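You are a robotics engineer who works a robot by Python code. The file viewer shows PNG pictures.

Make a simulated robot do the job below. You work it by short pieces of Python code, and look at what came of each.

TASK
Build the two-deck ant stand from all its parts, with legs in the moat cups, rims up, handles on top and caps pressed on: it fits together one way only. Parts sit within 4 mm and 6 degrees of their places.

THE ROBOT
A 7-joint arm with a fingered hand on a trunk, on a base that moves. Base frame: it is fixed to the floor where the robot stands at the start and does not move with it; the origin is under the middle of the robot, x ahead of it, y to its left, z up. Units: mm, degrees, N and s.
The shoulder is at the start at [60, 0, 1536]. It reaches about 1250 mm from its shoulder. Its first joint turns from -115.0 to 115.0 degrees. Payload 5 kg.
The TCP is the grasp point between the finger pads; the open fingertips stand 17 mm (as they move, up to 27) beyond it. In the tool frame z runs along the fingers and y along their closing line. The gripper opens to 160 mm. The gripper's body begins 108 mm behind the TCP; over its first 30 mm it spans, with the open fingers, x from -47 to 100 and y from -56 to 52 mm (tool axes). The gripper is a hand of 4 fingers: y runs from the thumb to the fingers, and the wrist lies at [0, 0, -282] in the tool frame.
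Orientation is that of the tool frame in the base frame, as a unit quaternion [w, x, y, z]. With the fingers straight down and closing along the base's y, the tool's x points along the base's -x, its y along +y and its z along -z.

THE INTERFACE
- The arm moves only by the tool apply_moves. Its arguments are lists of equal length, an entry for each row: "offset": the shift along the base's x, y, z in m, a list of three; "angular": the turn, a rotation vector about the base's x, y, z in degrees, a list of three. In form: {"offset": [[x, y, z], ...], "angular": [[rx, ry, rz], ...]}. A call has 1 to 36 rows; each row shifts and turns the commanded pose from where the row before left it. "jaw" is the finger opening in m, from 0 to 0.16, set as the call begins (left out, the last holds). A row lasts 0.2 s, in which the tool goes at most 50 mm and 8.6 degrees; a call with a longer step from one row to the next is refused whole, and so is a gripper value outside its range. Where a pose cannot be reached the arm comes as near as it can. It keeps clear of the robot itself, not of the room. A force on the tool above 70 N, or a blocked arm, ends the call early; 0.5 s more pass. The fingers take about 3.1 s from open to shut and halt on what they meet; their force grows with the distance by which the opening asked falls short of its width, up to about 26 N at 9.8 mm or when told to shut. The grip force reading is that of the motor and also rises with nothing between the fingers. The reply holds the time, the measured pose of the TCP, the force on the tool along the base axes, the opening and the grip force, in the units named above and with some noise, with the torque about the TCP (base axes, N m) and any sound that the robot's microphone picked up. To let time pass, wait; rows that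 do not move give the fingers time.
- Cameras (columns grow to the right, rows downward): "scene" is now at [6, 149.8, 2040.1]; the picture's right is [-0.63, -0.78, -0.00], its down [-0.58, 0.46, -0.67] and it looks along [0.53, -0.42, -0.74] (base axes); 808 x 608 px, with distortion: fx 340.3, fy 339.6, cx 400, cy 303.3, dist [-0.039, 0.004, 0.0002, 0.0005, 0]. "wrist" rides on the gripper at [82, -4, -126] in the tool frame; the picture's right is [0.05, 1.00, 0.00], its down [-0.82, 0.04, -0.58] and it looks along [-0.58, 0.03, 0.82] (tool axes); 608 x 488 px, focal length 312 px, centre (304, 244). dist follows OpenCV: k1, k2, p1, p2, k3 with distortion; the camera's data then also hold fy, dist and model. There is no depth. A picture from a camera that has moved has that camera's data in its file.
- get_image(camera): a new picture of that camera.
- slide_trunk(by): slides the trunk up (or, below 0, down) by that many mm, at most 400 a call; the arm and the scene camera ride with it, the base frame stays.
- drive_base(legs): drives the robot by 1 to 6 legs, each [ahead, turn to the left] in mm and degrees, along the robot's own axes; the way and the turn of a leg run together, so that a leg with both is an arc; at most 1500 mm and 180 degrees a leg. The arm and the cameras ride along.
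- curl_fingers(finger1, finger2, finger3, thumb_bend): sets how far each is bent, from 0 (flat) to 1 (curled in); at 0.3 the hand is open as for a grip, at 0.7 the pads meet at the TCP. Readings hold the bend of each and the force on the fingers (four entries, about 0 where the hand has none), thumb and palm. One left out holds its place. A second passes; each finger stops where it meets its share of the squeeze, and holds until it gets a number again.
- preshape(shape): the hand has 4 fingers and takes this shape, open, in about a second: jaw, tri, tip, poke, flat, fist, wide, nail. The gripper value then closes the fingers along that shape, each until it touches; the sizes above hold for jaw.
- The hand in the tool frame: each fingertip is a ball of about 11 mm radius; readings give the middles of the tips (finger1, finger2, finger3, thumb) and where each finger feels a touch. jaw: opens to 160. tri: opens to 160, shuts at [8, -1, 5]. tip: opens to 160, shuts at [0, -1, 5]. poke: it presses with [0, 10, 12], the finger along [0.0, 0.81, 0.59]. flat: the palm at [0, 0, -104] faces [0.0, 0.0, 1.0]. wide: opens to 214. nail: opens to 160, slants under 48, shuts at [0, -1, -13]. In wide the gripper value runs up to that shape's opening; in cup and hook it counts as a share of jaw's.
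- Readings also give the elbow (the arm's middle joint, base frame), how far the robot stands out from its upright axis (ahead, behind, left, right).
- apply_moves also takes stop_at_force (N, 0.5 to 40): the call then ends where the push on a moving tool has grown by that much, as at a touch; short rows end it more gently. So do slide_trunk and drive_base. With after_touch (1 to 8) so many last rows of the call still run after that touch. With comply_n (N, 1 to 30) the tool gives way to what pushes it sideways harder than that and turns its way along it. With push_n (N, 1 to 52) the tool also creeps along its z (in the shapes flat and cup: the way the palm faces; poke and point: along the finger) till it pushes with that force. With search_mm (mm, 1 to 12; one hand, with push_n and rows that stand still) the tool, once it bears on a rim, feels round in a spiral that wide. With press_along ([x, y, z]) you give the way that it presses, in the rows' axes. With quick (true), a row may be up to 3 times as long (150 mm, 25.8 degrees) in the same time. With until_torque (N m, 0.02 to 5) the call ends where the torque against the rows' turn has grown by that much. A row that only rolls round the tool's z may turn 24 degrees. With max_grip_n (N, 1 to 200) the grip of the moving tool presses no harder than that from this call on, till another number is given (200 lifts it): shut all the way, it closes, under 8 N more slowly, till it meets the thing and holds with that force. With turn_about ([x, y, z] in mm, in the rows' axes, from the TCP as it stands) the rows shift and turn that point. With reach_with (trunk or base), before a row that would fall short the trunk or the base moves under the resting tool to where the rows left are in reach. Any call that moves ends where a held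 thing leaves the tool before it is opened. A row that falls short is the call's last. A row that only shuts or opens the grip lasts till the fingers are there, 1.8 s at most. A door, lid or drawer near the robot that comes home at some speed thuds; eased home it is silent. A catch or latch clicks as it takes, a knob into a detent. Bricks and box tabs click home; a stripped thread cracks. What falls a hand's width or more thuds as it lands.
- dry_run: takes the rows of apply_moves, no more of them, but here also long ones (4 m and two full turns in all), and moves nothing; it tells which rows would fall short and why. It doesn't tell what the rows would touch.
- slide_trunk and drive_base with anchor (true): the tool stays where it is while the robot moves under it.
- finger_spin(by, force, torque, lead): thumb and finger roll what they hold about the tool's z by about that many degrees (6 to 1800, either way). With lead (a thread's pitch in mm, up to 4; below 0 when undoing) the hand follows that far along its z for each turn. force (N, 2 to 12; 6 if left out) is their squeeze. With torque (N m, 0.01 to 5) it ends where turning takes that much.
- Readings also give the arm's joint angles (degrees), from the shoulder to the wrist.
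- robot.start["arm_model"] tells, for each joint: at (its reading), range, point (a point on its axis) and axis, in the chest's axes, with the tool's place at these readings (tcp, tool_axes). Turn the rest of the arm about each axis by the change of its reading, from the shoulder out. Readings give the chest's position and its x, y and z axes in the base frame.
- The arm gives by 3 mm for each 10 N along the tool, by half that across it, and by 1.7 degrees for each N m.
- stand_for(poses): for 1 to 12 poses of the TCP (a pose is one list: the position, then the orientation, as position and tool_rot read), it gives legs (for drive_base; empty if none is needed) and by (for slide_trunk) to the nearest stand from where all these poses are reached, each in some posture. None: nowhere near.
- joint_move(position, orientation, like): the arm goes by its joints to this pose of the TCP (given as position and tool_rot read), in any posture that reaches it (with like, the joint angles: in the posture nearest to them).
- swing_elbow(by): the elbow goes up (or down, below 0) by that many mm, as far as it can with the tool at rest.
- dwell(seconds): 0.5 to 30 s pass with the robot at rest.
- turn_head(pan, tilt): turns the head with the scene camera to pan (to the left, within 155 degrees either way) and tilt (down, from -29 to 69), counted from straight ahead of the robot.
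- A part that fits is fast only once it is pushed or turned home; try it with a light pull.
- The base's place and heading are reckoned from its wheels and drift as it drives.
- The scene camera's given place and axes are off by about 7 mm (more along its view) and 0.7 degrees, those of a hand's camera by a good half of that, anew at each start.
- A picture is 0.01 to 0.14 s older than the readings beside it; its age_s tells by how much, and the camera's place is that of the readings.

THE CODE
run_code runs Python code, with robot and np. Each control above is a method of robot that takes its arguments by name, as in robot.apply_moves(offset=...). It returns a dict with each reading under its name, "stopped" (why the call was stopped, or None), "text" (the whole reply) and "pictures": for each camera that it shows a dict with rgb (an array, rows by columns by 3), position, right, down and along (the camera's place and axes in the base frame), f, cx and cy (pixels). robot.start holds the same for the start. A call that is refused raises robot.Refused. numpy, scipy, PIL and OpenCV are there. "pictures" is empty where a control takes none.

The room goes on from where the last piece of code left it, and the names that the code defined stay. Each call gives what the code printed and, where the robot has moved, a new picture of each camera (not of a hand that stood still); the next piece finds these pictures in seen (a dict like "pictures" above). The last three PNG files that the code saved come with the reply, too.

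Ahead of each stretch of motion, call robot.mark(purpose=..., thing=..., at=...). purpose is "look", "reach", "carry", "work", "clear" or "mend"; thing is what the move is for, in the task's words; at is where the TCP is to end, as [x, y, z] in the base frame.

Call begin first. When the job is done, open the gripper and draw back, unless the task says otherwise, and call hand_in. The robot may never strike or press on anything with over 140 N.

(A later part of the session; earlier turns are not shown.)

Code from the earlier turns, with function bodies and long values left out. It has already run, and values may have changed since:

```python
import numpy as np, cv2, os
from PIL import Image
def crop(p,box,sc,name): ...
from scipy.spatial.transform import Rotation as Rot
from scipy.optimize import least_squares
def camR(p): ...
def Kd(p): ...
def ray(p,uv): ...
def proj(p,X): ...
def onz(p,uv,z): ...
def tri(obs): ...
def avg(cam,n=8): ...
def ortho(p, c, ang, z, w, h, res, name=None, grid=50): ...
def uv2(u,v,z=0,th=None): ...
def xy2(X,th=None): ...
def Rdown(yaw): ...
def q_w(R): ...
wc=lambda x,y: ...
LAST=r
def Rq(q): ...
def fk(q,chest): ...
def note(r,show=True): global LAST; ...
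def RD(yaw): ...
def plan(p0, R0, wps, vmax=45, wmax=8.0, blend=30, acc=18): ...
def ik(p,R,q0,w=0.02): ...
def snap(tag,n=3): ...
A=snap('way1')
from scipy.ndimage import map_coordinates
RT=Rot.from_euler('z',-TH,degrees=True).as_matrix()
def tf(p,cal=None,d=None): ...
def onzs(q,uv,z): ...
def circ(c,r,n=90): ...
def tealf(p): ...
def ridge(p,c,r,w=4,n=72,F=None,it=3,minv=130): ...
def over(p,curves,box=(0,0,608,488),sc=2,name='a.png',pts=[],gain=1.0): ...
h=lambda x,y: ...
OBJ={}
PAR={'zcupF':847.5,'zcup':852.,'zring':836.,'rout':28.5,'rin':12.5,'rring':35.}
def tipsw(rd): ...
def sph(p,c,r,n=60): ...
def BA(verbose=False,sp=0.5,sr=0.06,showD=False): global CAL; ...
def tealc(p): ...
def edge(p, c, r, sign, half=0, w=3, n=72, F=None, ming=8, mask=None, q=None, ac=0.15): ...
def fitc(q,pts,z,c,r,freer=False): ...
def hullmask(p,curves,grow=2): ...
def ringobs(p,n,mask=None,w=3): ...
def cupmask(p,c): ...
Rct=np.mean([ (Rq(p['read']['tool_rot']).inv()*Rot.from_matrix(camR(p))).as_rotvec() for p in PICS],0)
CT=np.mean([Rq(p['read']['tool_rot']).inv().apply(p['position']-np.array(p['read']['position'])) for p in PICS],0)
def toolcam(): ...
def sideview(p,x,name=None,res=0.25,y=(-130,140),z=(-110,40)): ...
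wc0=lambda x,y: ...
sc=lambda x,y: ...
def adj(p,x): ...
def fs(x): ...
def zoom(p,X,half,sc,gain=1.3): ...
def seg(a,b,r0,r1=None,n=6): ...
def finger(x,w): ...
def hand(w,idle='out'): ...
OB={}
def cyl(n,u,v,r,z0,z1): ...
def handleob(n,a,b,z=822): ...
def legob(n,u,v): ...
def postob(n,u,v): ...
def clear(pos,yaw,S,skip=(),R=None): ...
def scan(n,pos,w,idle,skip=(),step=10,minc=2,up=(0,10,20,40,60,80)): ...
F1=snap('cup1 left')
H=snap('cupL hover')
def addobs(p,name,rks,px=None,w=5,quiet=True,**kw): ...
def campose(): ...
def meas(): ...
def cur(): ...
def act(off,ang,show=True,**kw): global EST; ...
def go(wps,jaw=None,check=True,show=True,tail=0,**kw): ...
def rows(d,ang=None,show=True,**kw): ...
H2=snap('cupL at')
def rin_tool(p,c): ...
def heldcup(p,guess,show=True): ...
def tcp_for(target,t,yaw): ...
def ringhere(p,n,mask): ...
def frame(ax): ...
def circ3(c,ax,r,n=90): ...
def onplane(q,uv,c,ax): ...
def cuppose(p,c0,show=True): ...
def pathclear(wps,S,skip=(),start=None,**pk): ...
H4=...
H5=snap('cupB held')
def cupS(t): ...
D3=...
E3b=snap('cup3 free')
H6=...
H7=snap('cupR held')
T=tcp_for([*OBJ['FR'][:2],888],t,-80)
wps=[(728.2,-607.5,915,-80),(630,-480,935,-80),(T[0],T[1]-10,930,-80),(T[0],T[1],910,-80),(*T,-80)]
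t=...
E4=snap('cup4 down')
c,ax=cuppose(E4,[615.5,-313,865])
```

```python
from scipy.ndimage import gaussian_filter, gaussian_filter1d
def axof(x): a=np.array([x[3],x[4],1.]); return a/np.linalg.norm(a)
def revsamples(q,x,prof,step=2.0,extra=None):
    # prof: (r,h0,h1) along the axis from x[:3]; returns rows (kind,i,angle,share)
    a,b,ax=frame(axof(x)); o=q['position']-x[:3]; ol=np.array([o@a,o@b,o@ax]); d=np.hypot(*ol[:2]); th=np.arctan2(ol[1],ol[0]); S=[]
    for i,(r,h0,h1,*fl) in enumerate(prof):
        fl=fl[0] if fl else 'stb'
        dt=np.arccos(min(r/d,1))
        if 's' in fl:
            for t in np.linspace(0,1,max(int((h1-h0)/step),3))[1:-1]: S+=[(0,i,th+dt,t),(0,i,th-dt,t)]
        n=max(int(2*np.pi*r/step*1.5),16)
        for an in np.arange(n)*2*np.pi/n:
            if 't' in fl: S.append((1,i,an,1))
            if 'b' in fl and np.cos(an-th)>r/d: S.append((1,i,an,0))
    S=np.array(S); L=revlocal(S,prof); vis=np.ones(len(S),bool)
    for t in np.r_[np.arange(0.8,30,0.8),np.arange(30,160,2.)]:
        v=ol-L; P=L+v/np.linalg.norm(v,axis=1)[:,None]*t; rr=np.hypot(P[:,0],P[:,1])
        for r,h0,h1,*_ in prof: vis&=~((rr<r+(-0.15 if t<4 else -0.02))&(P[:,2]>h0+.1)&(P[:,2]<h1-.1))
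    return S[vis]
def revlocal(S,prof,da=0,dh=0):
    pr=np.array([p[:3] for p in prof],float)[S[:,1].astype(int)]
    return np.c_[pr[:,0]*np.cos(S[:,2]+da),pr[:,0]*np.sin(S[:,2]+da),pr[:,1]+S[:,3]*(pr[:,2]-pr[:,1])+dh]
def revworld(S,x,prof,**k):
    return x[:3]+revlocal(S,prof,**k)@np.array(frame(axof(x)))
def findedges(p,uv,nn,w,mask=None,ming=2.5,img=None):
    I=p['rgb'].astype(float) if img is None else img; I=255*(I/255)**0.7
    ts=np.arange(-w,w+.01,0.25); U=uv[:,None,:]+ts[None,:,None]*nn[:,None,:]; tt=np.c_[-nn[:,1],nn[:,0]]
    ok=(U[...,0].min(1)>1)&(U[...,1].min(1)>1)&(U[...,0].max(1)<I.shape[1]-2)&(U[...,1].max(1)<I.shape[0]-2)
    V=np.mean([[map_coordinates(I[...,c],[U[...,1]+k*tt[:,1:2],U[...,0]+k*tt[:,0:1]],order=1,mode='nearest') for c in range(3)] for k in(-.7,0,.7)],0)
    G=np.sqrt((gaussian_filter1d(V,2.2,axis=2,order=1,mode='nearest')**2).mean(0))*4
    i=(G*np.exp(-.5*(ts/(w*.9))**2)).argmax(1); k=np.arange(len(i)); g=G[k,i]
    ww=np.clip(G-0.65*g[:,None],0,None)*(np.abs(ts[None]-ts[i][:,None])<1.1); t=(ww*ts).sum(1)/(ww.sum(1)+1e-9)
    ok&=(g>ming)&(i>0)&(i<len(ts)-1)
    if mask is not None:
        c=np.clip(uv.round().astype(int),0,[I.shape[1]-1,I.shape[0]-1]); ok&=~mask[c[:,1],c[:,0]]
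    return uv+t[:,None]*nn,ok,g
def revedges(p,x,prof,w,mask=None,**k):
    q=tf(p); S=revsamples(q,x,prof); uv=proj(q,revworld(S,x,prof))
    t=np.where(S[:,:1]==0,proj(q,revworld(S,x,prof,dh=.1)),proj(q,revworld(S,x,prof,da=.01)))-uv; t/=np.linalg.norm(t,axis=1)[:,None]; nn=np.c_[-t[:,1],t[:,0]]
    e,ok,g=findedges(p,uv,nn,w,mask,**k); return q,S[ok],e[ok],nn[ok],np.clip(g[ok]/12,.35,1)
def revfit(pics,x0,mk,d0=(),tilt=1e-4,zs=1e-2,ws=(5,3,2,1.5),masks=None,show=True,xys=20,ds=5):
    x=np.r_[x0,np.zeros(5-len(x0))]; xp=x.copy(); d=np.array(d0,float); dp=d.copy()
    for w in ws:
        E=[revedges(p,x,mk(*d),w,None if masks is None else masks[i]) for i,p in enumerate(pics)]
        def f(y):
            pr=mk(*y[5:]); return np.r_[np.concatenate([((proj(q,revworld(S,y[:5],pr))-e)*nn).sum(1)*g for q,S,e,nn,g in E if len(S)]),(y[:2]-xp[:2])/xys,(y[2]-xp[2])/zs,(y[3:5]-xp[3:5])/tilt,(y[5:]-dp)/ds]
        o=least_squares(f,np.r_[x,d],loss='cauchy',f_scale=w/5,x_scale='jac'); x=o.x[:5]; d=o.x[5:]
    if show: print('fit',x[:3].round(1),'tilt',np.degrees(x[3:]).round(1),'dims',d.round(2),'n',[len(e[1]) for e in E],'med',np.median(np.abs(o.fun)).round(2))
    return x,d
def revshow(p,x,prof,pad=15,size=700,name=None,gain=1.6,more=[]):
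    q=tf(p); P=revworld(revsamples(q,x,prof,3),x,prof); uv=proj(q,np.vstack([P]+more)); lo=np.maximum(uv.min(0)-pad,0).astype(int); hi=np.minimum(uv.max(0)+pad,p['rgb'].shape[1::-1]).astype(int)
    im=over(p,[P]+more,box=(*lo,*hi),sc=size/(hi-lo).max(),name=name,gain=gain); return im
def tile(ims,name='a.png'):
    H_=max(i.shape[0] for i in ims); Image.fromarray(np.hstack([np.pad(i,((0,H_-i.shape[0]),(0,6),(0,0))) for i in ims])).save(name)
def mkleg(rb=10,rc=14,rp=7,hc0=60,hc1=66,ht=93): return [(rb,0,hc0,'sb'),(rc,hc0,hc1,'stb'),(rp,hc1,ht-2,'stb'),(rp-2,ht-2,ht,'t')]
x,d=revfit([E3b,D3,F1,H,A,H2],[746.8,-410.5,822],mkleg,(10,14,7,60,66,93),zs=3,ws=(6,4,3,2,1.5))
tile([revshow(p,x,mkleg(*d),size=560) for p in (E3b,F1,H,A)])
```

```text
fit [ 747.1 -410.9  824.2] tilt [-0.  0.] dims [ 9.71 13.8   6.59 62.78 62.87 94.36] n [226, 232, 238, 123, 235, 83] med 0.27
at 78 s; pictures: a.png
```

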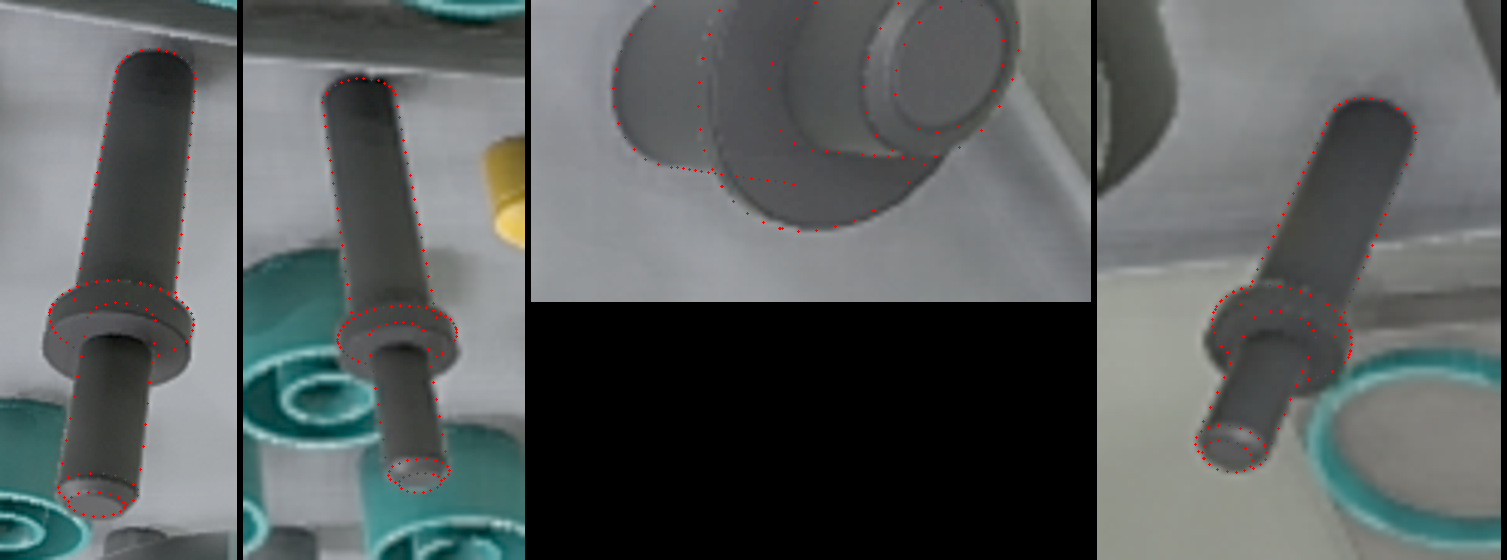

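```python
x,d=revfit([E3b,D3,F1,H,A,H2],[747.1,-410.9,823],mkleg,(10,14,6.7,64,70,95.5),zs=3,ws=(2.5,2,1.5,1.5))
tile([revshow(p,x,mkleg(*d),size=560) for p in (E3b,F1,H,A)])
LEGD=d; LEG={'leg0':x}
def mklegH(): 
    rb,rc,rp,h0,h1,ht=LEGD; return [(rb,22,h0,'s'),(rc,h0,h1,'stb'),(rp,h1,ht-2,'stb'),(rp-2,ht-2,ht,'t')]
ims=[]
for n,pics,x0 in[('leg1',[H6,A],(713,-687.5)),('leg2',[H6,H,A],(782.5,-688.4)),('leg3',[H4,H,H5],(853,-689.5))]:
    xx,_=revfit(pics,[*x0,x[2]],mklegH,ws=(6,4,3,2,1.5),zs=.5); LEG[n]=xx; ims+=[revshow(p,xx,mklegH(),size=380) for p in pics[:2]]
tile(ims,'b.png')
```

```text
fit [ 747.1 -410.9  824.2] tilt [-0.  0.] dims [ 9.69 13.76  6.61 62.86 68.09 94.47] n [239, 237, 241, 133, 232, 79] med 0.28
fit [ 714.2 -688.4  823.4] tilt [-0.  0.] dims [] n [190, 180] med 0.35
fit [ 783.5 -687.6  823.4] tilt [-0.  0.] dims [] n [162, 194, 82] med 0.41
fit [ 852.3 -687.6  823.3] tilt [-0. -0.] dims [] n [176, 199, 173] med 0.4
at 78 s; pictures: a.png, b.png
```

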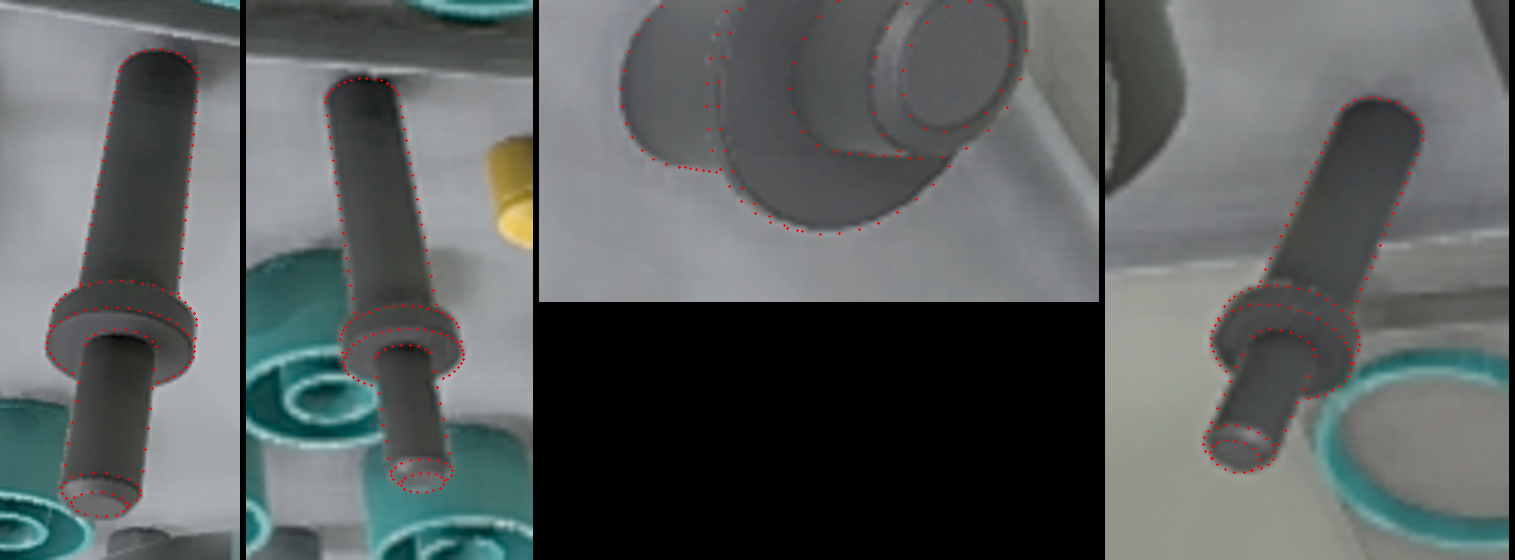

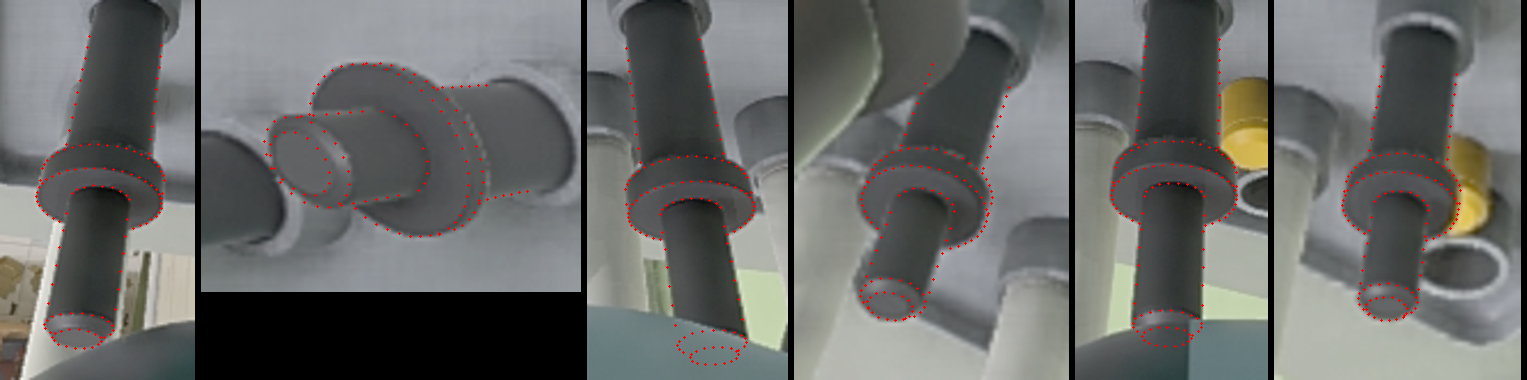

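```python
cyl('cFR',614.5,-313,30,834,864)
def legob(n,u,v,z=822): OB.pop(n,None); cyl(n,u,v,10,z,z+66);cyl(n,u,v,14,z+65,z+70.5);cyl(n,u,v,7,z+70,z+97)
for n,x in LEG.items(): legob(n,*x[:2])
for n,x in LEG.items(): scan(n,[*x[:2],910],32,'both',minc=8)
robot.mark(purpose='clear',thing='moat cup 4',at=uv2(640,-330,960).tolist())
rows([[0,0,0]],jaw=74,show=False)
go([(614.6,-313,915,-80),(680,-360,985,-60)],show=False); F4=snap('cup4 left')
note(robot.preshape(shape='tip'),False)
crop(F4,(0,0,608,488),2,'a.png')
```

```text
leg0 both () [(-270, 36.6, 'h1'), (-260, 32.5, 'h1'), (-250, 28.2, 'h1'), (-240, 25.6, 'h1'), (-230, 25.5, 'h1'), (-220, 28.1, 'h1'), (-210, 26.5, 'h1'), (-200, 25.5, 'h1'), (-190, 26.0, 'h1'), (-180, 31.6, 'h1'), (-170, 42.4, 'h1'), (-160, 45.8, 'cBR'), (-150, 46.6, 'post0'), (-140, 29.5, 'post0'), (-130, 12.0, 'post0'), (-60, 25.2, 'post0'), (-50, 32.9, 'cBR'), (-40, 29.5, 'cBR'), (-30, 29.5, 'cBR'), (-20, 29.5, 'cBR'), (-10, 29.5, 'cBR'), (0, 29.5, 'cBR'), (10, 29.5, 'cBR'), (20, 29.5, 'cBR'), (30, 29.5, 'cBR'), (40, 32.6, 'cBR'), (50, 41.0, 'cBR'), (60, 45.9, 'cFR'), (70, 42.8, 'cFR'), (80, 40.5, 'h1')]
leg1 both () [(-270, 10.6, 'leg2'), (-260, 11.7, 'leg2'), (-250, 15.3, 'leg2'), (-240, 20.6, 'leg2'), (-230, 26.7, 'leg2'), (-220, 17.7, 'post1'), (-210, 10.0, 'post1'), (-90, 10.5, 'leg2'), (-60, 13.3, 'leg2'), (-50, 21.3, 'leg2'), (-40, 20.4, 'post1'), (-30, 13.0, 'post1'), (20, 10.5, 'post1'), (30, 18.8, 'post1'), (40, 17.7, 'post2'), (50, 18.2, 'post2'), (60, 21.4, 'leg2'), (70, 16.0, 'leg2'), (80, 12.1, 'leg2')]
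leg2 both () [(-270, 10.2, 'leg3'), (-100, 8.5, 'post3'), (-90, 10.2, 'leg3'), (-80, 11.4, 'leg3'), (-70, 10.0, 'leg3'), (-60, 14.0, 'leg3'), (-50, 22.2, 'leg3'), (-40, 21.4, 'post2'), (-30, 14.1, 'post2'), (20, 10.4, 'post2'), (30, 19.1, 'post2'), (40, 18.6, 'post3'), (50, 19.1, 'post3'), (60, 14.2, 'leg1'), (70, 9.8, 'leg1'), (80, 10.8, 'leg1')]
leg3 both () [(-270, 10.2, 'leg2'), (-150, 13.2, 'post3'), (-140, 22.8, 'post3'), (-130, 26.7, 'leg2'), (-120, 20.7, 'leg2'), (-110, 15.3, 'leg2'), (-100, 11.6, 'leg2'), (-90, 10.2, 'leg2'), (-80, 11.6, 'leg2'), (-70, 15.3, 'leg2'), (-60, 20.7, 'leg2'), (-50, 21.9, 'post2'), (-40, 21.9, 'post3'), (-30, 14.9, 'post3'), (20, 9.6, 'post3'), (30, 18.4, 'post3'), (40, 24.0, 'post3'), (50, 22.2, 'leg2'), (60, 14.0, 'leg2')]
at 82 s; pictures: scene, wrist, a.png
```

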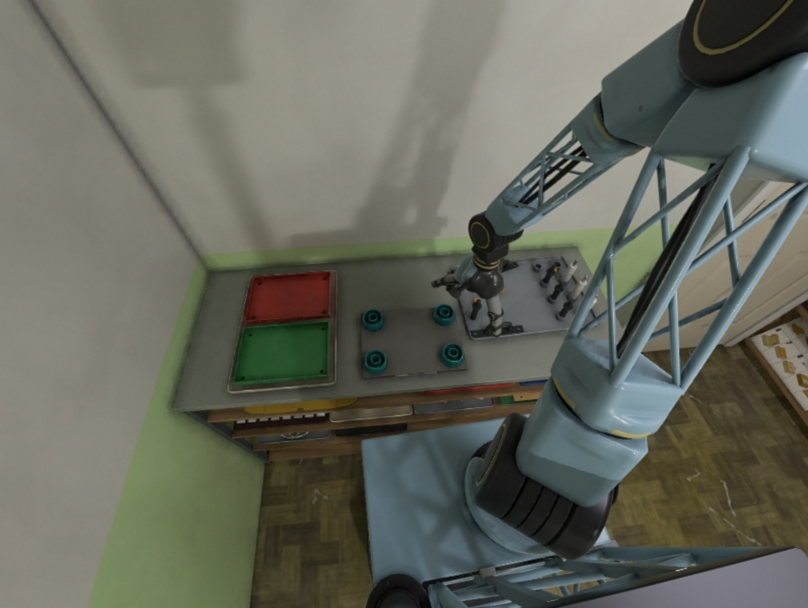

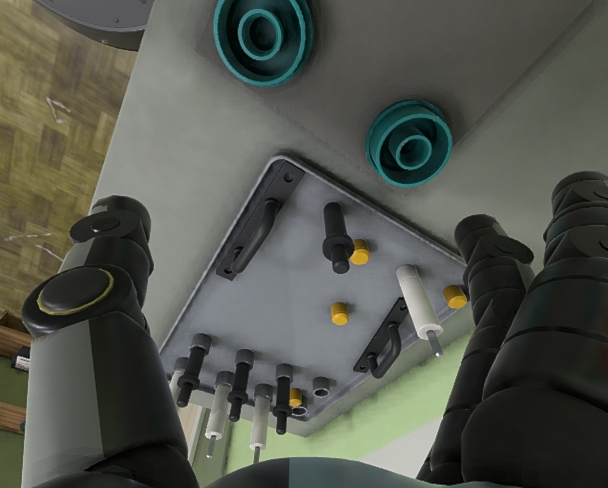

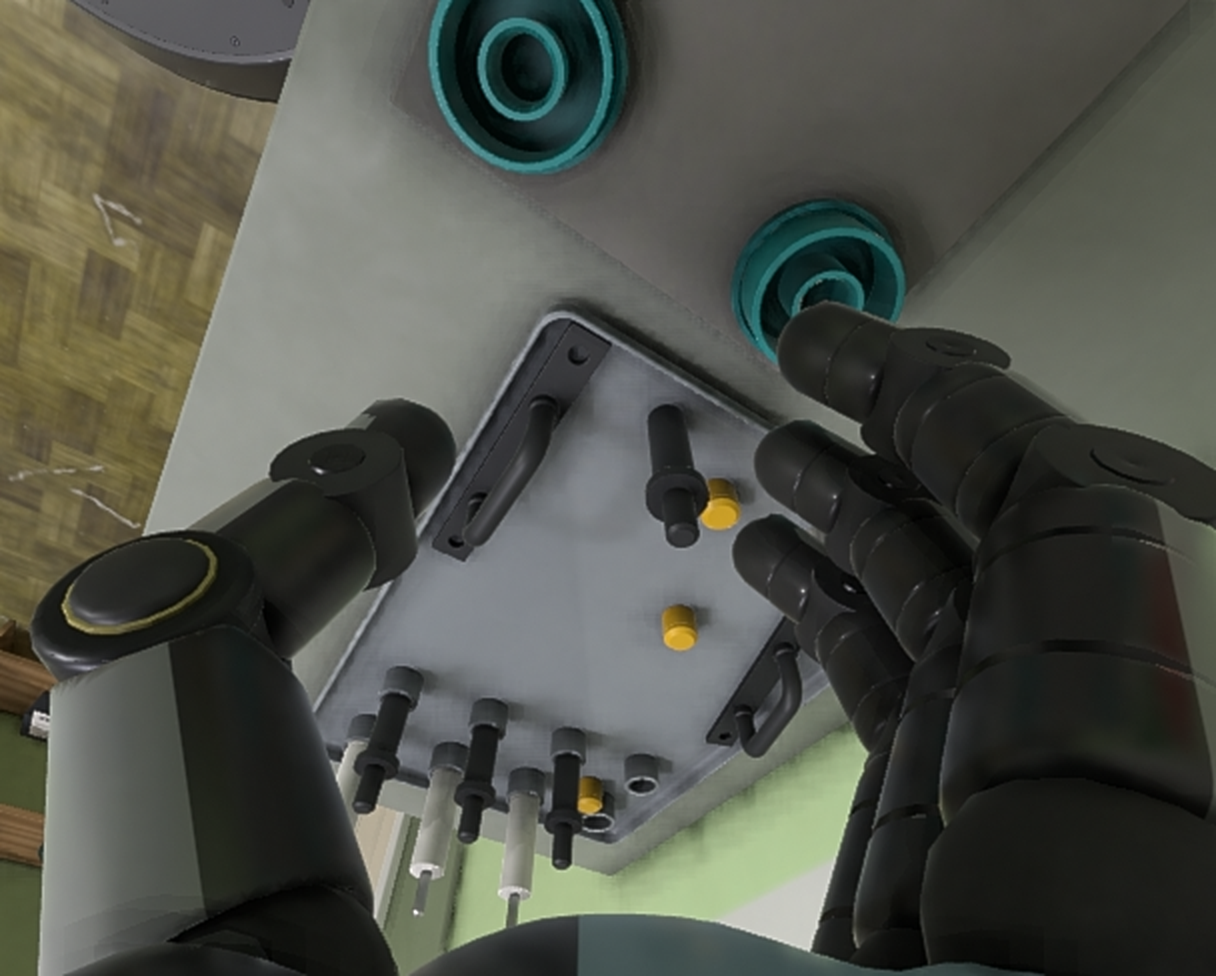

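```python
F5=snap('after preshape')
OBJ['cFR']=[614.5,-313,'zcupS'];OBJ['cBR']=[754.6,-316.3,'zcupS'];OBJ['cBL']=[759.6,-95.6,'zcupS']
for n in('cFR','cBR'): addobs(F5,n,['rout','rin'],minv=100,quiet=False,w=4)
x=LEG['leg0']
wps=[(x[0],x[1],955,-50),(x[0],x[1],910,-50)]
if min(pathclear(wps,hand(w,'out')) for w in(34,100,160))>3:
    robot.mark(purpose='reach',thing='leg 1',at=uv2(x[0],x[1],910).tolist())
    go(wps,jaw=34,vmax=16,acc=8); L0=snap('leg0 at')
def toolpose(p):
    Rt=Rot.from_matrix(camR(p))*Rot.from_rotvec(Rct).inv(); return xy2(np.array(p['position'])-Rt.apply(CT)),RT@Rt.as_matrix()
def handmask(p,grow=2):
    X,R=toolpose(p); q=tf(p); m=np.zeros(p['rgb'].shape[:2],np.uint8); T=np.array(p['read']['fingertips'])
    S=[]
    for i in range(3):
        x,t,z=T[i]
        S+=(seg((x,t,z),(x,t+15,-13),10.5,n=8)+seg((x,t+15,-13),(x,t*.62+40,-52),11,12,n=10)+seg((x,t*.62+40,-52),(x,37,-95),12,13,n=10)) if t<110 else seg((x,t,z),(x,37,-95),11,13,n=20)
    t=-T[3][1]; S+=seg((0,-t,4),(0,-t-7,-14),11.5,12.5,n=8)+seg((0,-t-7,-14),(0,-t*.4-53,-51),13,15,n=10)+seg((0,-t*.4-53,-51),(0,-38,-100),15,n=10)
    for *c,r in S:
        P=X+R@np.array(c); uv=proj(q,sph(p,P,r,16))
        if np.abs(uv).max()<4000: cv2.fillConvexPoly(m,cv2.convexHull(uv.round().astype(np.int32)),1)
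    m[455:]=1
    return cv2.dilate(m,np.ones((2*grow+1,)*2,np.uint8))>0
def intool(p,P): X,R=toolpose(p); return R.T@(np.array(P)-X)
mkl=lambda: mkleg(*LEGD)
xx,_=revfit([L0],x[:3],mkl,masks=[handmask(L0)],ws=(4,3,2,1.5),zs=.3); print('peg in tool',intool(L0,xx[:3]+[0,0,81]))
revshow(L0,xx,mkl(),pad=50,name='a.png');
```

```text
after preshape cFR rout 50 [ 614.6 -313.5  863.4] 28.57
after preshape cFR rin 72 [ 614.6 -313.6  863.4] 12.83
after preshape cBR rout 72 [ 755.1 -316.2  863.4] 28.57
after preshape cBR rin 72 [ 755.4 -316.2  863.4] 12.86
rows 5 clearance (6.9, 'leg0', [747.0, -411.0, 910.0])
rows 5 clearance (26.2, 'h1', [747.0, -411.0, 910.0])
rows 5 clearance (26.6, 'h1', [747.0, -411.0, 910.0])
t 84.8 uvz [ 747.  -409.2  910.4] yaw -49.9 tilt 0.1 F [-1.   0.3  0. ] M [-0.02  0.01  0.  ] w 38.5 g 0.0 ff [0.0, 0.1, 0.0, 0.1, 0.1, 0.0] stop None
   q [37.2, 40.2, 27.2, 123.9, -43.0, 25.5, -13.9] tips [[29.8, 123.8, -14.5], [-0.3, 28.1, 6.8], [-29.2, 124.8, -15.3], [-0.1, -35.1, 3.5]]
    joints allow a turn about the tool's z of [280.0, -180.0]
   meas-cmd [-0.5  1.   0.7] [-0.04  0.05  0.09]
fit [ 745.9 -410.3  825.8] tilt [0. 0.] dims [] n [227] med 0.22
peg in tool [ 0.42 -0.02  4.13]
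at 85 s; pictures: scene, wrist, a.png
```

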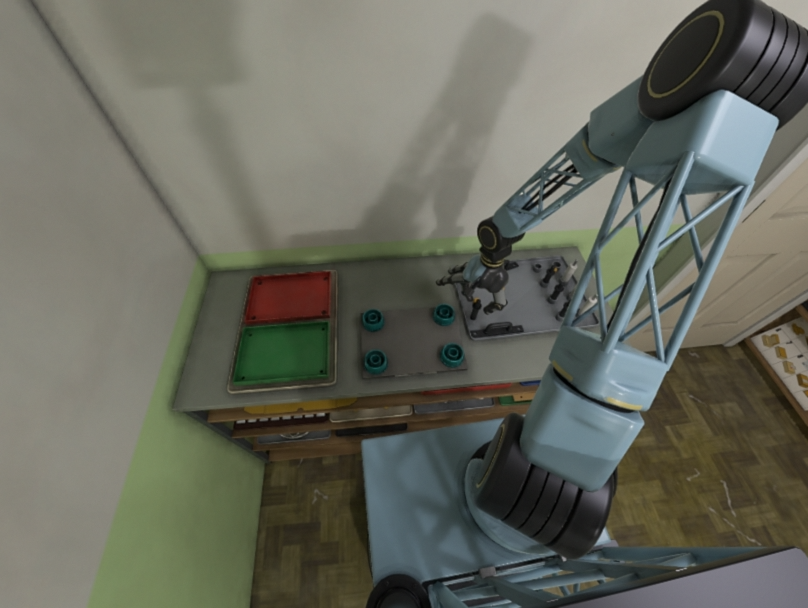

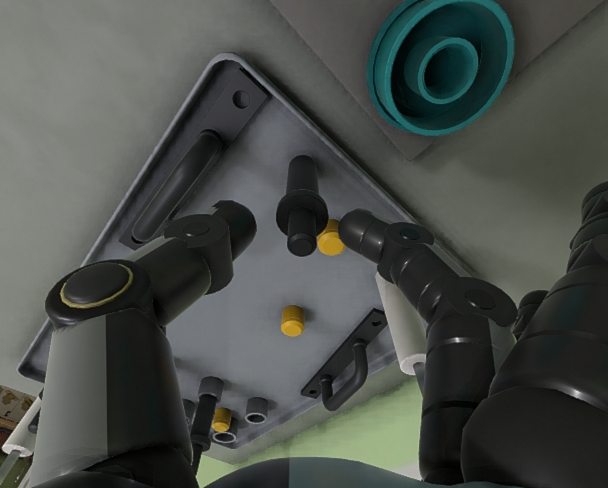

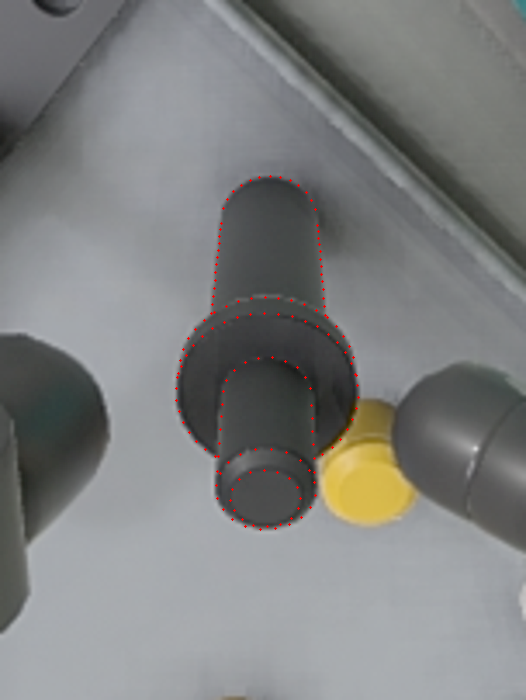

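```python
rows([[0,0,0]],jaw=21)
rows([[0,0,0]]*6,jaw=0,max_grip_n=16); L1=snap('leg0 held')
xx,_=revfit([L1],xx,mkl,masks=[handmask(L1)],ws=(4,3,2,1.5),zs=1,tilt=.1); print('peg in tool',intool(L1,xx[:3]+81*axof(xx)),'foot',intool(L1,xx[:3]))
revshow(L1,xx,mkl(),pad=50,name='a.png');
```

```text
t 86.3 uvz [ 746.8 -409.2  910.5] yaw -49.9 tilt 0.1 F [ 0.3  0.6 -0.7] M [ 0.02 -0.    0.03] w 20.8 g 0.2 ff [0.0, 0.0, 0.0, 0.0, 0.0, 0.0] stop None
   q [37.1, 40.1, 27.2, 124.0, -43.0, 25.5, -13.9] tips [[29.6, 124.5, -15.0], [-0.5, 21.2, 6.0], [-30.5, 123.2, -14.8], [0.0, -22.6, 4.7]]
    mean force [-0.08, 0.05, 0.06]
    joints allow a turn about the tool's z of [280.0, -180.0]
   meas-cmd [-0.4  0.6  0.4] [-0.03  0.01  0.04]
t 88.4 uvz [ 747.1 -409.   910.8] yaw -49.9 tilt 0.3 F [1.  0.6 2.8] M [ 0.02 -0.06  0.04] w 8.8 g 15.6 ff [0.1, 16.3, 0.1, 0.0, 15.2, 0.1] stop None
   q [37.3, 40.1, 27.2, 124.0, -43.0, 25.4, -14.0] tips [[30.9, 101.8, 2.4], [0.5, 14.6, 8.4], [-30.0, 98.4, 3.6], [-0.1, -16.5, 3.8]]
    mean force [0.2, 0.17, 1.61]
    touch [None, [1.4, 9.6, 14.2], None, [-0.2, -9.4, 5.7]]
    joints allow a turn about the tool's z of [280.0, -180.0]
   meas-cmd [0.2 0.2 0.2] [ 0.17 -0.14 -0.04]
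fit [ 742.6 -414.1  825.7] tilt [2.9 2.6] dims [] n [159] med 0.18
peg in tool [0.39 0.32 4.21] foot [ 0.15 -5.39 85.01]
at 88 s; pictures: scene, wrist, a.png
```

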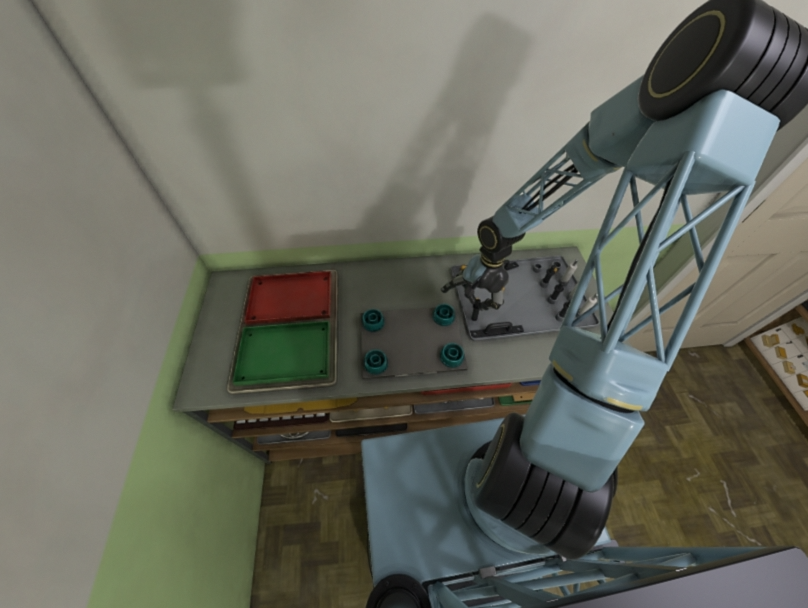

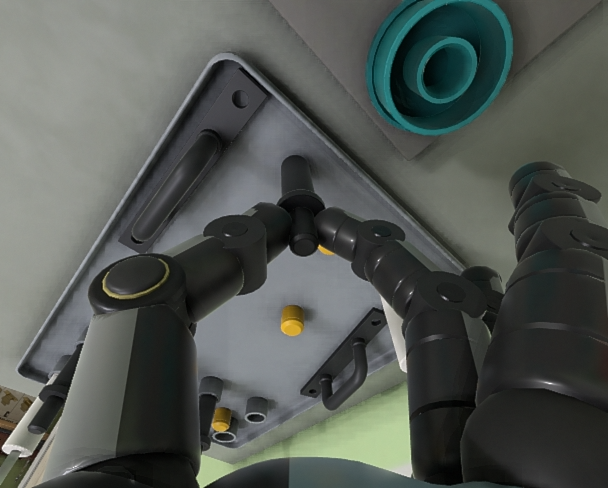

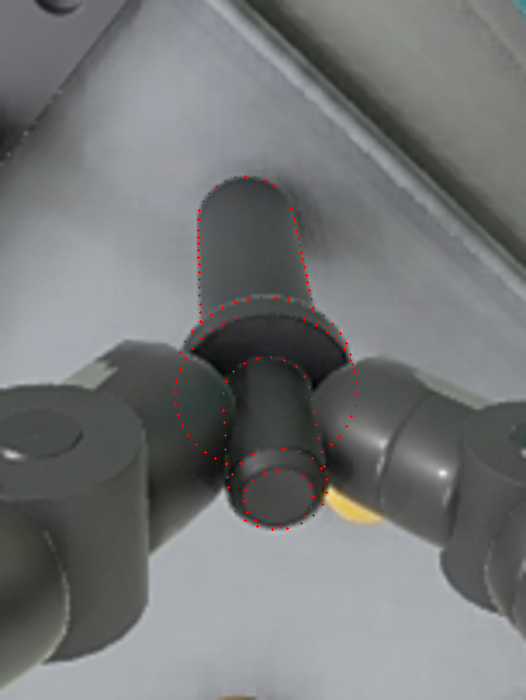

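```python
def held(p,x):  # pose of a held round part in the tool frame
    X,R=toolpose(p); return R.T@(x[:3]-X),R.T@axof(x)
def unheld(p,hd):
    X,R=toolpose(p); a=R@hd[1]; return np.r_[X+R@hd[0],a[0]/a[2],a[1]/a[2]]
def upright(hd,foot,yaw):
    R0=RT@RD(yaw).as_matrix(); a=R0@hd[1]; k=np.cross(a,[0,0,1.]); R=Rot.from_rotvec(k/np.linalg.norm(k)*np.arcsin(np.linalg.norm(k))).as_matrix()@R0
    return (*(np.array(foot)-R@hd[0]),Rot.from_matrix(RT.T@R))
def partS(hd,L,r): return np.array([(*(hd[0]+hd[1]*t),r) for t in np.linspace(r-2,L-r,10)])
hd=held(L1,xx); OB.pop('leg0')
W=upright(hd,[*OBJ['cBL'][:2],877],-50); print(W[:3])
wps=[(747,-409.5,985,-50),(W[0],W[1]-30,985,W[3]),W]
if pathclear(wps,np.vstack([hand(14,'both'),partS(hd,96,11)]),blend=25)>3:
    robot.mark(purpose='carry',thing='leg 1',at=uv2(W[0],W[1],W[2]-38).tolist())
    go(wps,blend=25,acc=14); L2=snap('leg0 hover')
def cuphere(p,n,mask):
    q=tf(p); c=np.array([*OBJ[n][:2],PAR['zcupS']]); F=tealf(p)*(~mask)
    mv=np.percentile(map_coordinates(F,proj(q,circ(c,28.5))[:,::-1].T,order=1),75)*0.6; L=[]
    md=cv2.dilate(mask.astype(np.uint8),np.ones((5,5),np.uint8))>0
    for rk in('rout','rin'):
        pts,cc,r=ridge(p,c,PAR[rk],w=3.5,minv=mv,F=F)
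        if pts is not None: pts=pts[~md[pts[:,1].round().astype(int),pts[:,0].round().astype(int)]]; L.append((pts,PAR[rk]))
    def f(x): return np.r_[np.concatenate([np.hypot(*(onzs(q,pts,x[2])[:,:2]-x[:2]).T)-r for pts,r in L]),(x[2]-c[2])/1.0]
    o=least_squares(f,c,loss='cauchy',f_scale=.3); print('cup',n,o.x,'map',c.round(1),[len(l[0]) for l in L],o.fun.std().round(2)); return o.x
def revmask(p,x,prof,g=1):
    ax=axof(x); return np.any([hullmask(p,[circ3(x[:3]+ax*h0,ax,r,24),circ3(x[:3]+ax*h1,ax,r,24)],g) for r,h0,h1,*_ in prof],0)
def leghover(p,hd,n):
    hm=handmask(p); xx,_=revfit([p],unheld(p,hd),mkl,masks=[hm],ws=(4,3,2,1.5),zs=.7,tilt=.1); hd=held(p,xx); print('foot in tool',hd[0],'peg',hd[0]+81*hd[1])
    cc=cuphere(p,n,hm|revmask(p,xx,mkl())); print('corr',(cc-xx[:3]).round(2))
    revshow(p,xx,mkl(),pad=25,name='a.png',more=[circ(cc,28.5),circ(cc,11.3,40)],size=800); return xx,hd,cc
xx,hd,cc=leghover(L2,hd,'cBL')
```

```text
(np.float64(759.38981008397), np.float64(-96.30074292327343), np.float64(962.1795763850307))
rows 11 clearance (11.0, 'cBL', [759.0, -96.0, 962.0])
t 91.3 uvz [760.3 -95.8 960.9] yaw -50.1 tilt 4.1 F [-0.4 -0.8  0.6] M [ 0.03 -0.01  0.01] w 8.8 g 16.7 ff [0.0, 14.2, 0.0, 0.0, 14.9, 0.0] stop None
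   q [7.4, 36.3, 31.0, 121.4, -37.3, 27.4, 13.2] tips [[30.3, 93.1, 5.9], [0.5, 14.6, 8.4], [-31.3, 93.5, 3.9], [-0.5, -17.4, 2.7]]
    touch [None, [1.0, 8.8, 10.7], None, [0.5, -9.0, 6.6]]
    joints allow a turn about the tool's z of [250.0, -210.0]
   meas-cmd [ 0.4 -0.  -1.2] [ 0.04 -0.07 -0.14]
fit [758.4 -96.5 875.3] tilt [1.1 0.1] dims [] n [163] med 0.22
foot in tool [ 0.63 -6.65 85.62] peg [-0.    0.5   4.94]
cup cBL [759.05 -94.83 863.22] map [759.6 -95.6 863.4] [59, 25] 0.11
corr [  0.67   1.64 -12.06]
at 91 s; pictures: scene, wrist, a.png
```

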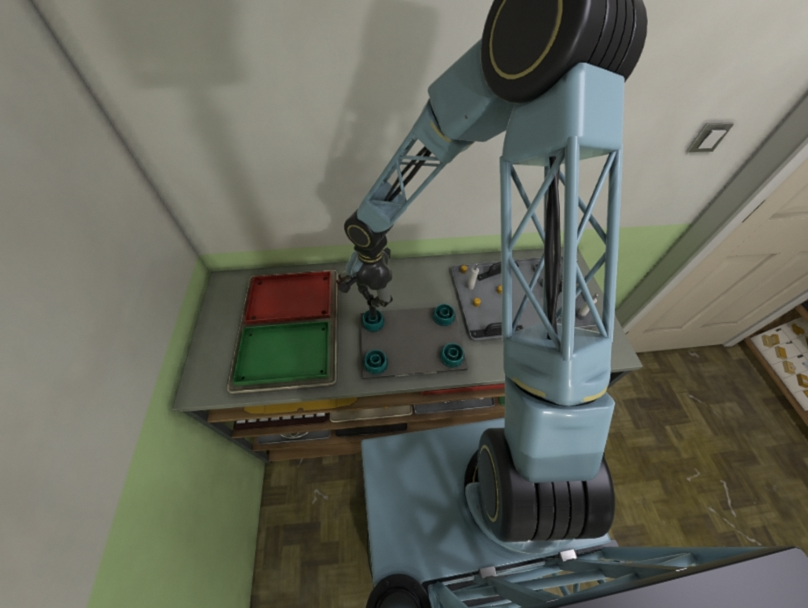

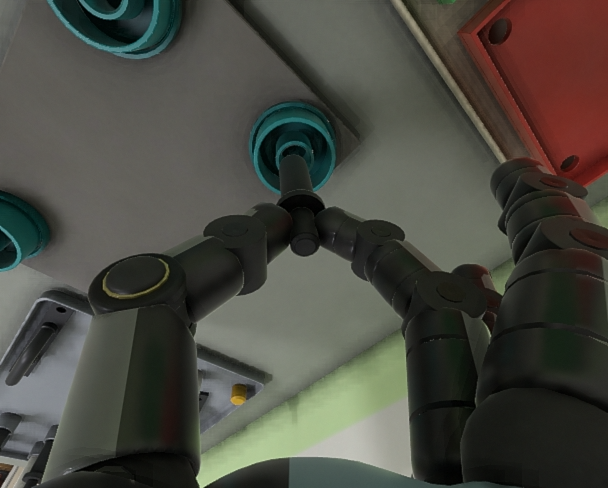

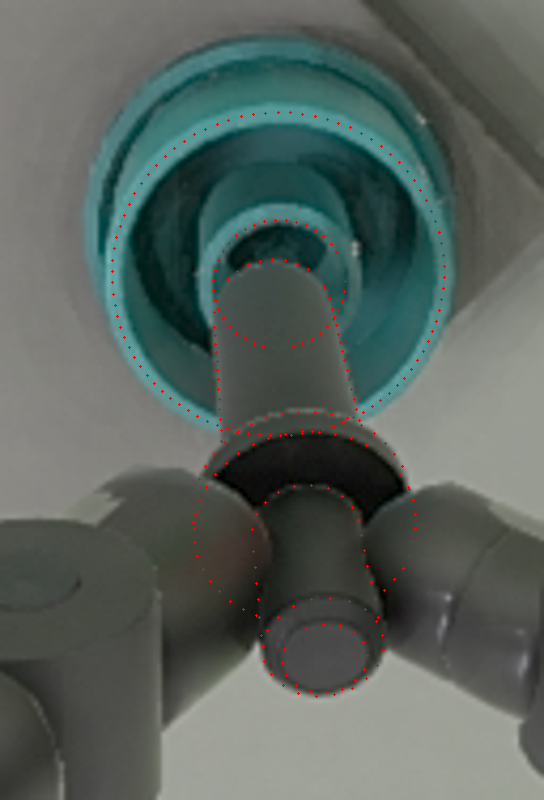

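```python
def align(p,xx,target,share=1.0):
    X,_=toolpose(p); a=axof(xx); k=np.cross(a,[0,0,1.])*share; Rr=Rot.from_rotvec(k)
    d=np.r_[target[:2]-xx[:2],0]+Rr.apply(X-xx[:3])-(X-xx[:3]); return d,np.degrees(k)
def lower(p,xx,target,steps,force=3,share=1.0,**kw):
    d,k=align(p,xx,target,share); D=np.array([[0,0,-s_] for s_ in steps],float); D[0]+=d; K=np.zeros_like(D); K[0]=k
    print('align',d.round(2),k.round(2)); return rows(D,K,stop_at_force=force,**kw)
lower(L2,xx,cc,[4,4,3,3,3,4,4,4,3,2,2,2,2,2])
L3=snap('leg0 down')
mklin=lambda: [(LEGD[0],26,LEGD[3],'s')]+mkl()[1:]
xx,_=revfit([L3],unheld(L3,hd),mklin,masks=[handmask(L3)],ws=(4,3,2,1.5),zs=.7,tilt=.03); revshow(L3,xx,mklin(),pad=45,name='a.png');
```

```text
align [-1.    1.43  0.  ] [ 0.14 -1.12  0.  ]
t 94.3 uvz [757.9 -93.5 926.5] yaw -49.9 tilt 5.1 F [-0.1  0.3  0.8] M [-0.03 -0.   -0.01] w 7.6 g 15.8 ff [0.0, 14.9, 0.0, 0.0, 17.1, 0.1] stop stopped in row 12: the force on the tool changed by as much as was asked; the commanded pose now lies on the row's line, as far along as the tool got
   q [3.7, 38.8, 26.6, 122.4, -42.3, 22.3, 18.2] tips [[30.3, 93.1, 5.9], [0.5, 14.6, 8.4], [-31.3, 93.5, 3.9], [0.4, -17.8, 4.7]]
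    touch [None, [1.0, 9.6, 11.7], None, [0.2, -9.4, 7.2]]
    joints allow a turn about the tool's z of [250.0, -210.0]
    stopped in row 12 the force on the tool changed by as much as was asked; the commanded pose now lies on the row's line, as far along as the tool got
fit [760.8 -93.9 840.8] tilt [-0.6 -0.2] dims [] n [115] med 0.2
at 94 s; pictures: scene, wrist, a.png
```

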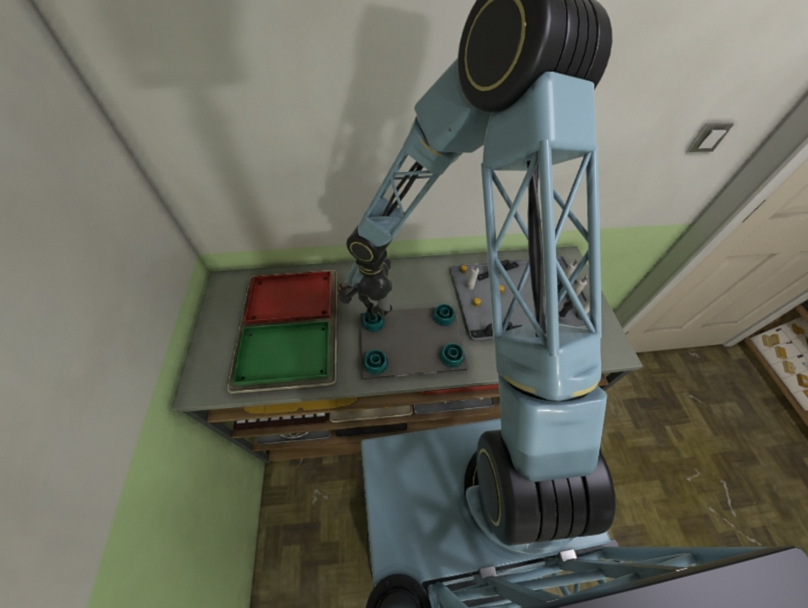

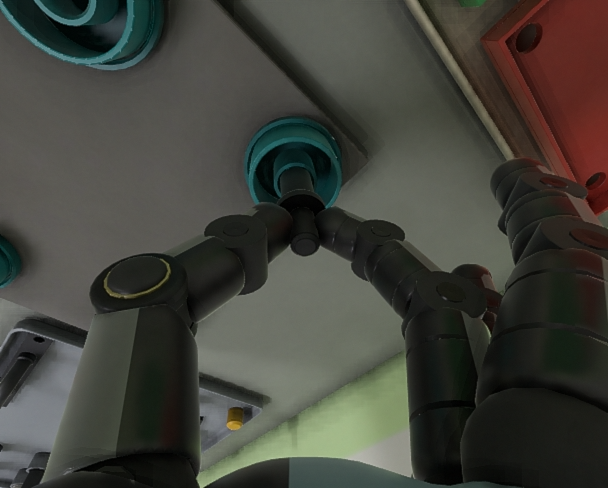

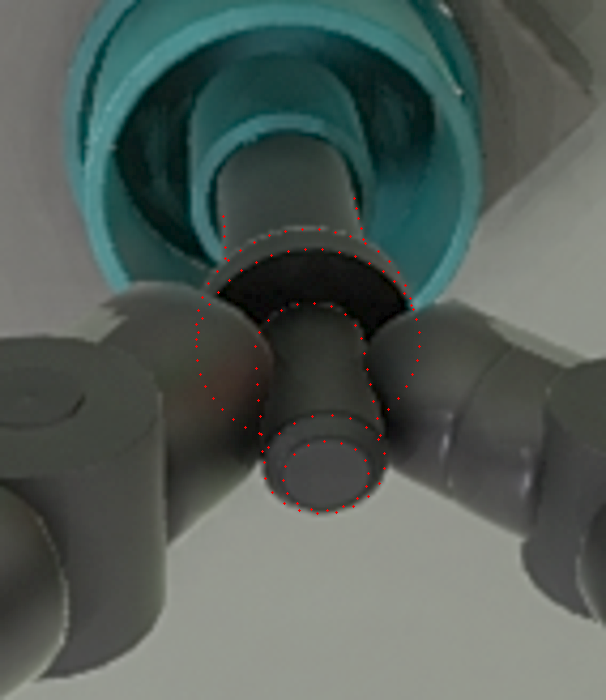

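```python
def toleg(n,yaw,frm,z=913,zs=985,w=26):
    x=LEG[n]; p0=xy2(cur()[0]); d=np.array([x[0]-p0[0],x[1]-p0[1]]); d/=np.linalg.norm(d)
    wps=[(p0[0],p0[1],zs-15,cur()[1]),(p0[0]+d[0]*80,p0[1]+d[1]*80,zs,cur()[1]),(x[0]-d[0]*40,x[1]-d[1]*40,zs,yaw),(x[0],x[1],zs-25,yaw),(x[0],x[1],z,yaw)]
    assert pathclear(wps,hand(w,'both'),skip=(frm,n),blend=22)>4
    robot.mark(purpose='reach',thing='the next leg',at=uv2(x[0],x[1],z).tolist())
    go(wps,blend=22,acc=12); p=snap(n+' at')
    xx,_=revfit([p],x[:3]+[0,0,1.5],mklegH,masks=[handmask(p)],ws=(4,3,2,1.5),zs=.3); t=intool(p,xx[:3]+[0,0,83]); print('peg in tool',t)
    revshow(p,xx,mklegH(),pad=50,name='a.png'); return p,xx,t
legob('legBL',759.8,-94.5,837)
robot.mark(purpose='clear',thing='leg 1',at=uv2(758,-94,970).tolist())
rows([[0,0,0]],jaw=28,show=False); L4=snap('leg0 free')
p,xx,t=toleg('leg3',-55,'legBL',w=28)
```

```text
rows 18 clearance (25.6, 'leg2', [852.0, -688.0, 913.0])
t 100.2 uvz [ 851.2 -687.5  911.1] yaw -55.2 tilt 0.2 F [0.  0.  0.1] M [ 0.02 -0.    0.02] w 28.9 g 0.1 ff [0.0, 0.1, 0.0, 0.0, 0.0, 0.0] stop None
   q [55.1, 54.6, 31.4, 91.2, -36.8, 45.1, -40.8] tips [[30.4, 124.6, -15.0], [-0.4, 25.2, 6.3], [-29.3, 122.2, -11.7], [-0.1, -26.4, 4.0]]
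    joints allow a turn about the tool's z of [280.0, -150.0]
   meas-cmd [-1.   0.2 -1.5] [ 0.11  0.06 -0.26]
fit [ 852.  -684.8  824.8] tilt [0. 0.] dims [] n [182] med 0.29
peg in tool [1.86 1.87 4.12]
at 100 s; pictures: scene, wrist, a.png
```

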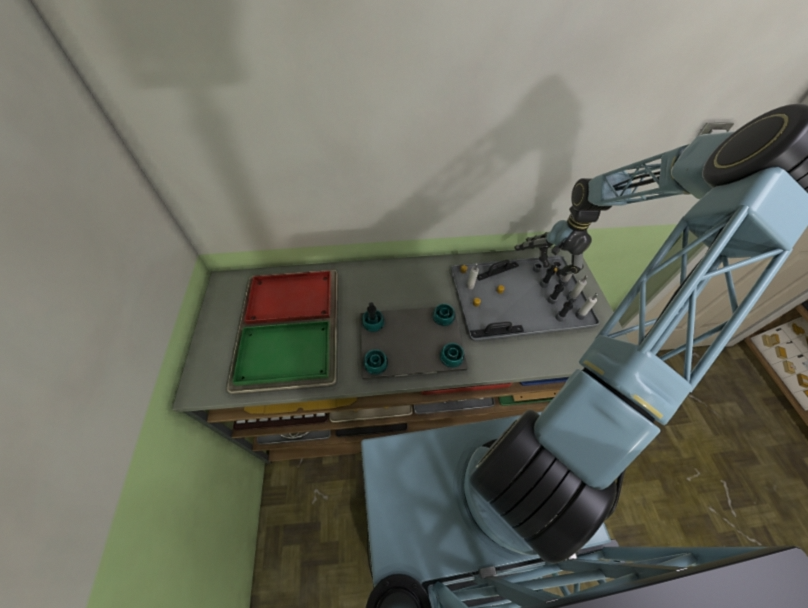

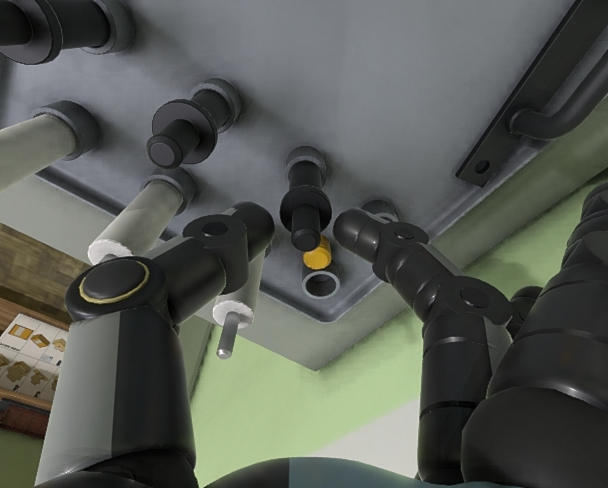

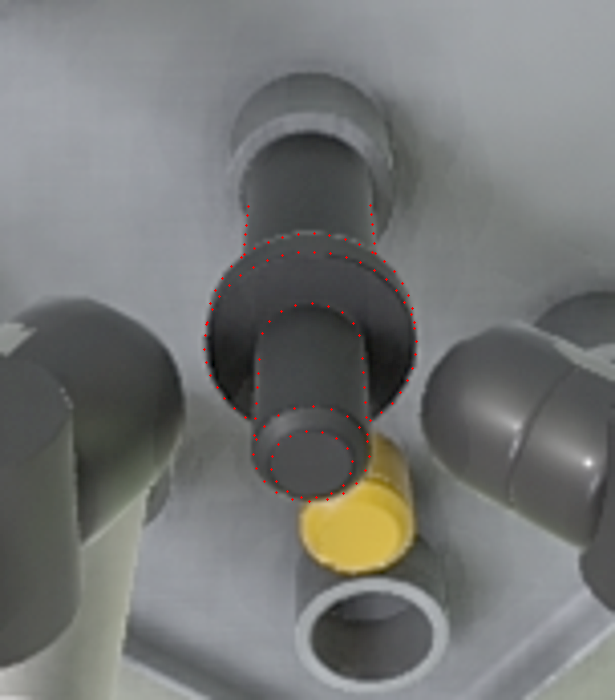

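```python
def pinchleg(p,t,z=913):
    X,R=toolpose(p); d=R@np.array([t[0],t[1]-0.1,0]); d[2]=z-xy2(meas()[0])[2]
    rows([d,[0,0,0]],jaw=21,show=False)
    rows([[0,0,0]]*6,jaw=0,max_grip_n=14)
    return snap('leg held')
L1=pinchleg(p,t)
xx,_=revfit([L1],xx,mklegH,masks=[handmask(L1)],ws=(4,3,2,1.5),zs=1,tilt=.05); hd=held(L1,xx); print(hd[0],hd[0]+81*hd[1])
revshow(L1,xx,mklegH(),pad=50,name='a.png');
```

```text
t 103.2 uvz [ 851.4 -684.9  914.5] yaw -55.2 tilt 0.1 F [-0.5 -0.6  0.3] M [ 0.01 -0.02  0.  ] w 15.6 g 14.3 ff [0.0, 10.6, 0.1, 0.0, 10.3, 0.1] stop None
   q [55.1, 54.4, 31.5, 91.5, -36.8, 45.0, -40.6] tips [[29.9, 100.2, 2.4], [-0.4, 12.5, 4.8], [-30.4, 100.8, 1.6], [0.7, -17.7, 3.5]]
    mean force [0.06, -0.14, -0.13]
    touch [None, [-0.3, 5.2, 5.3], None, [0.5, -7.9, 2.7]]
    joints allow a turn about the tool's z of [280.0, -150.0]
   meas-cmd [-0.5 -0.3  0.3] [-0.02  0.03 -0.04]
fit [ 850.  -685.8  825. ] tilt [ 0.6 -0.8] dims [] n [116] med 0.27
[ 1.   -0.63 89.37] [-0.39 -0.67  8.39]
at 103 s; pictures: scene, wrist, a.png
```

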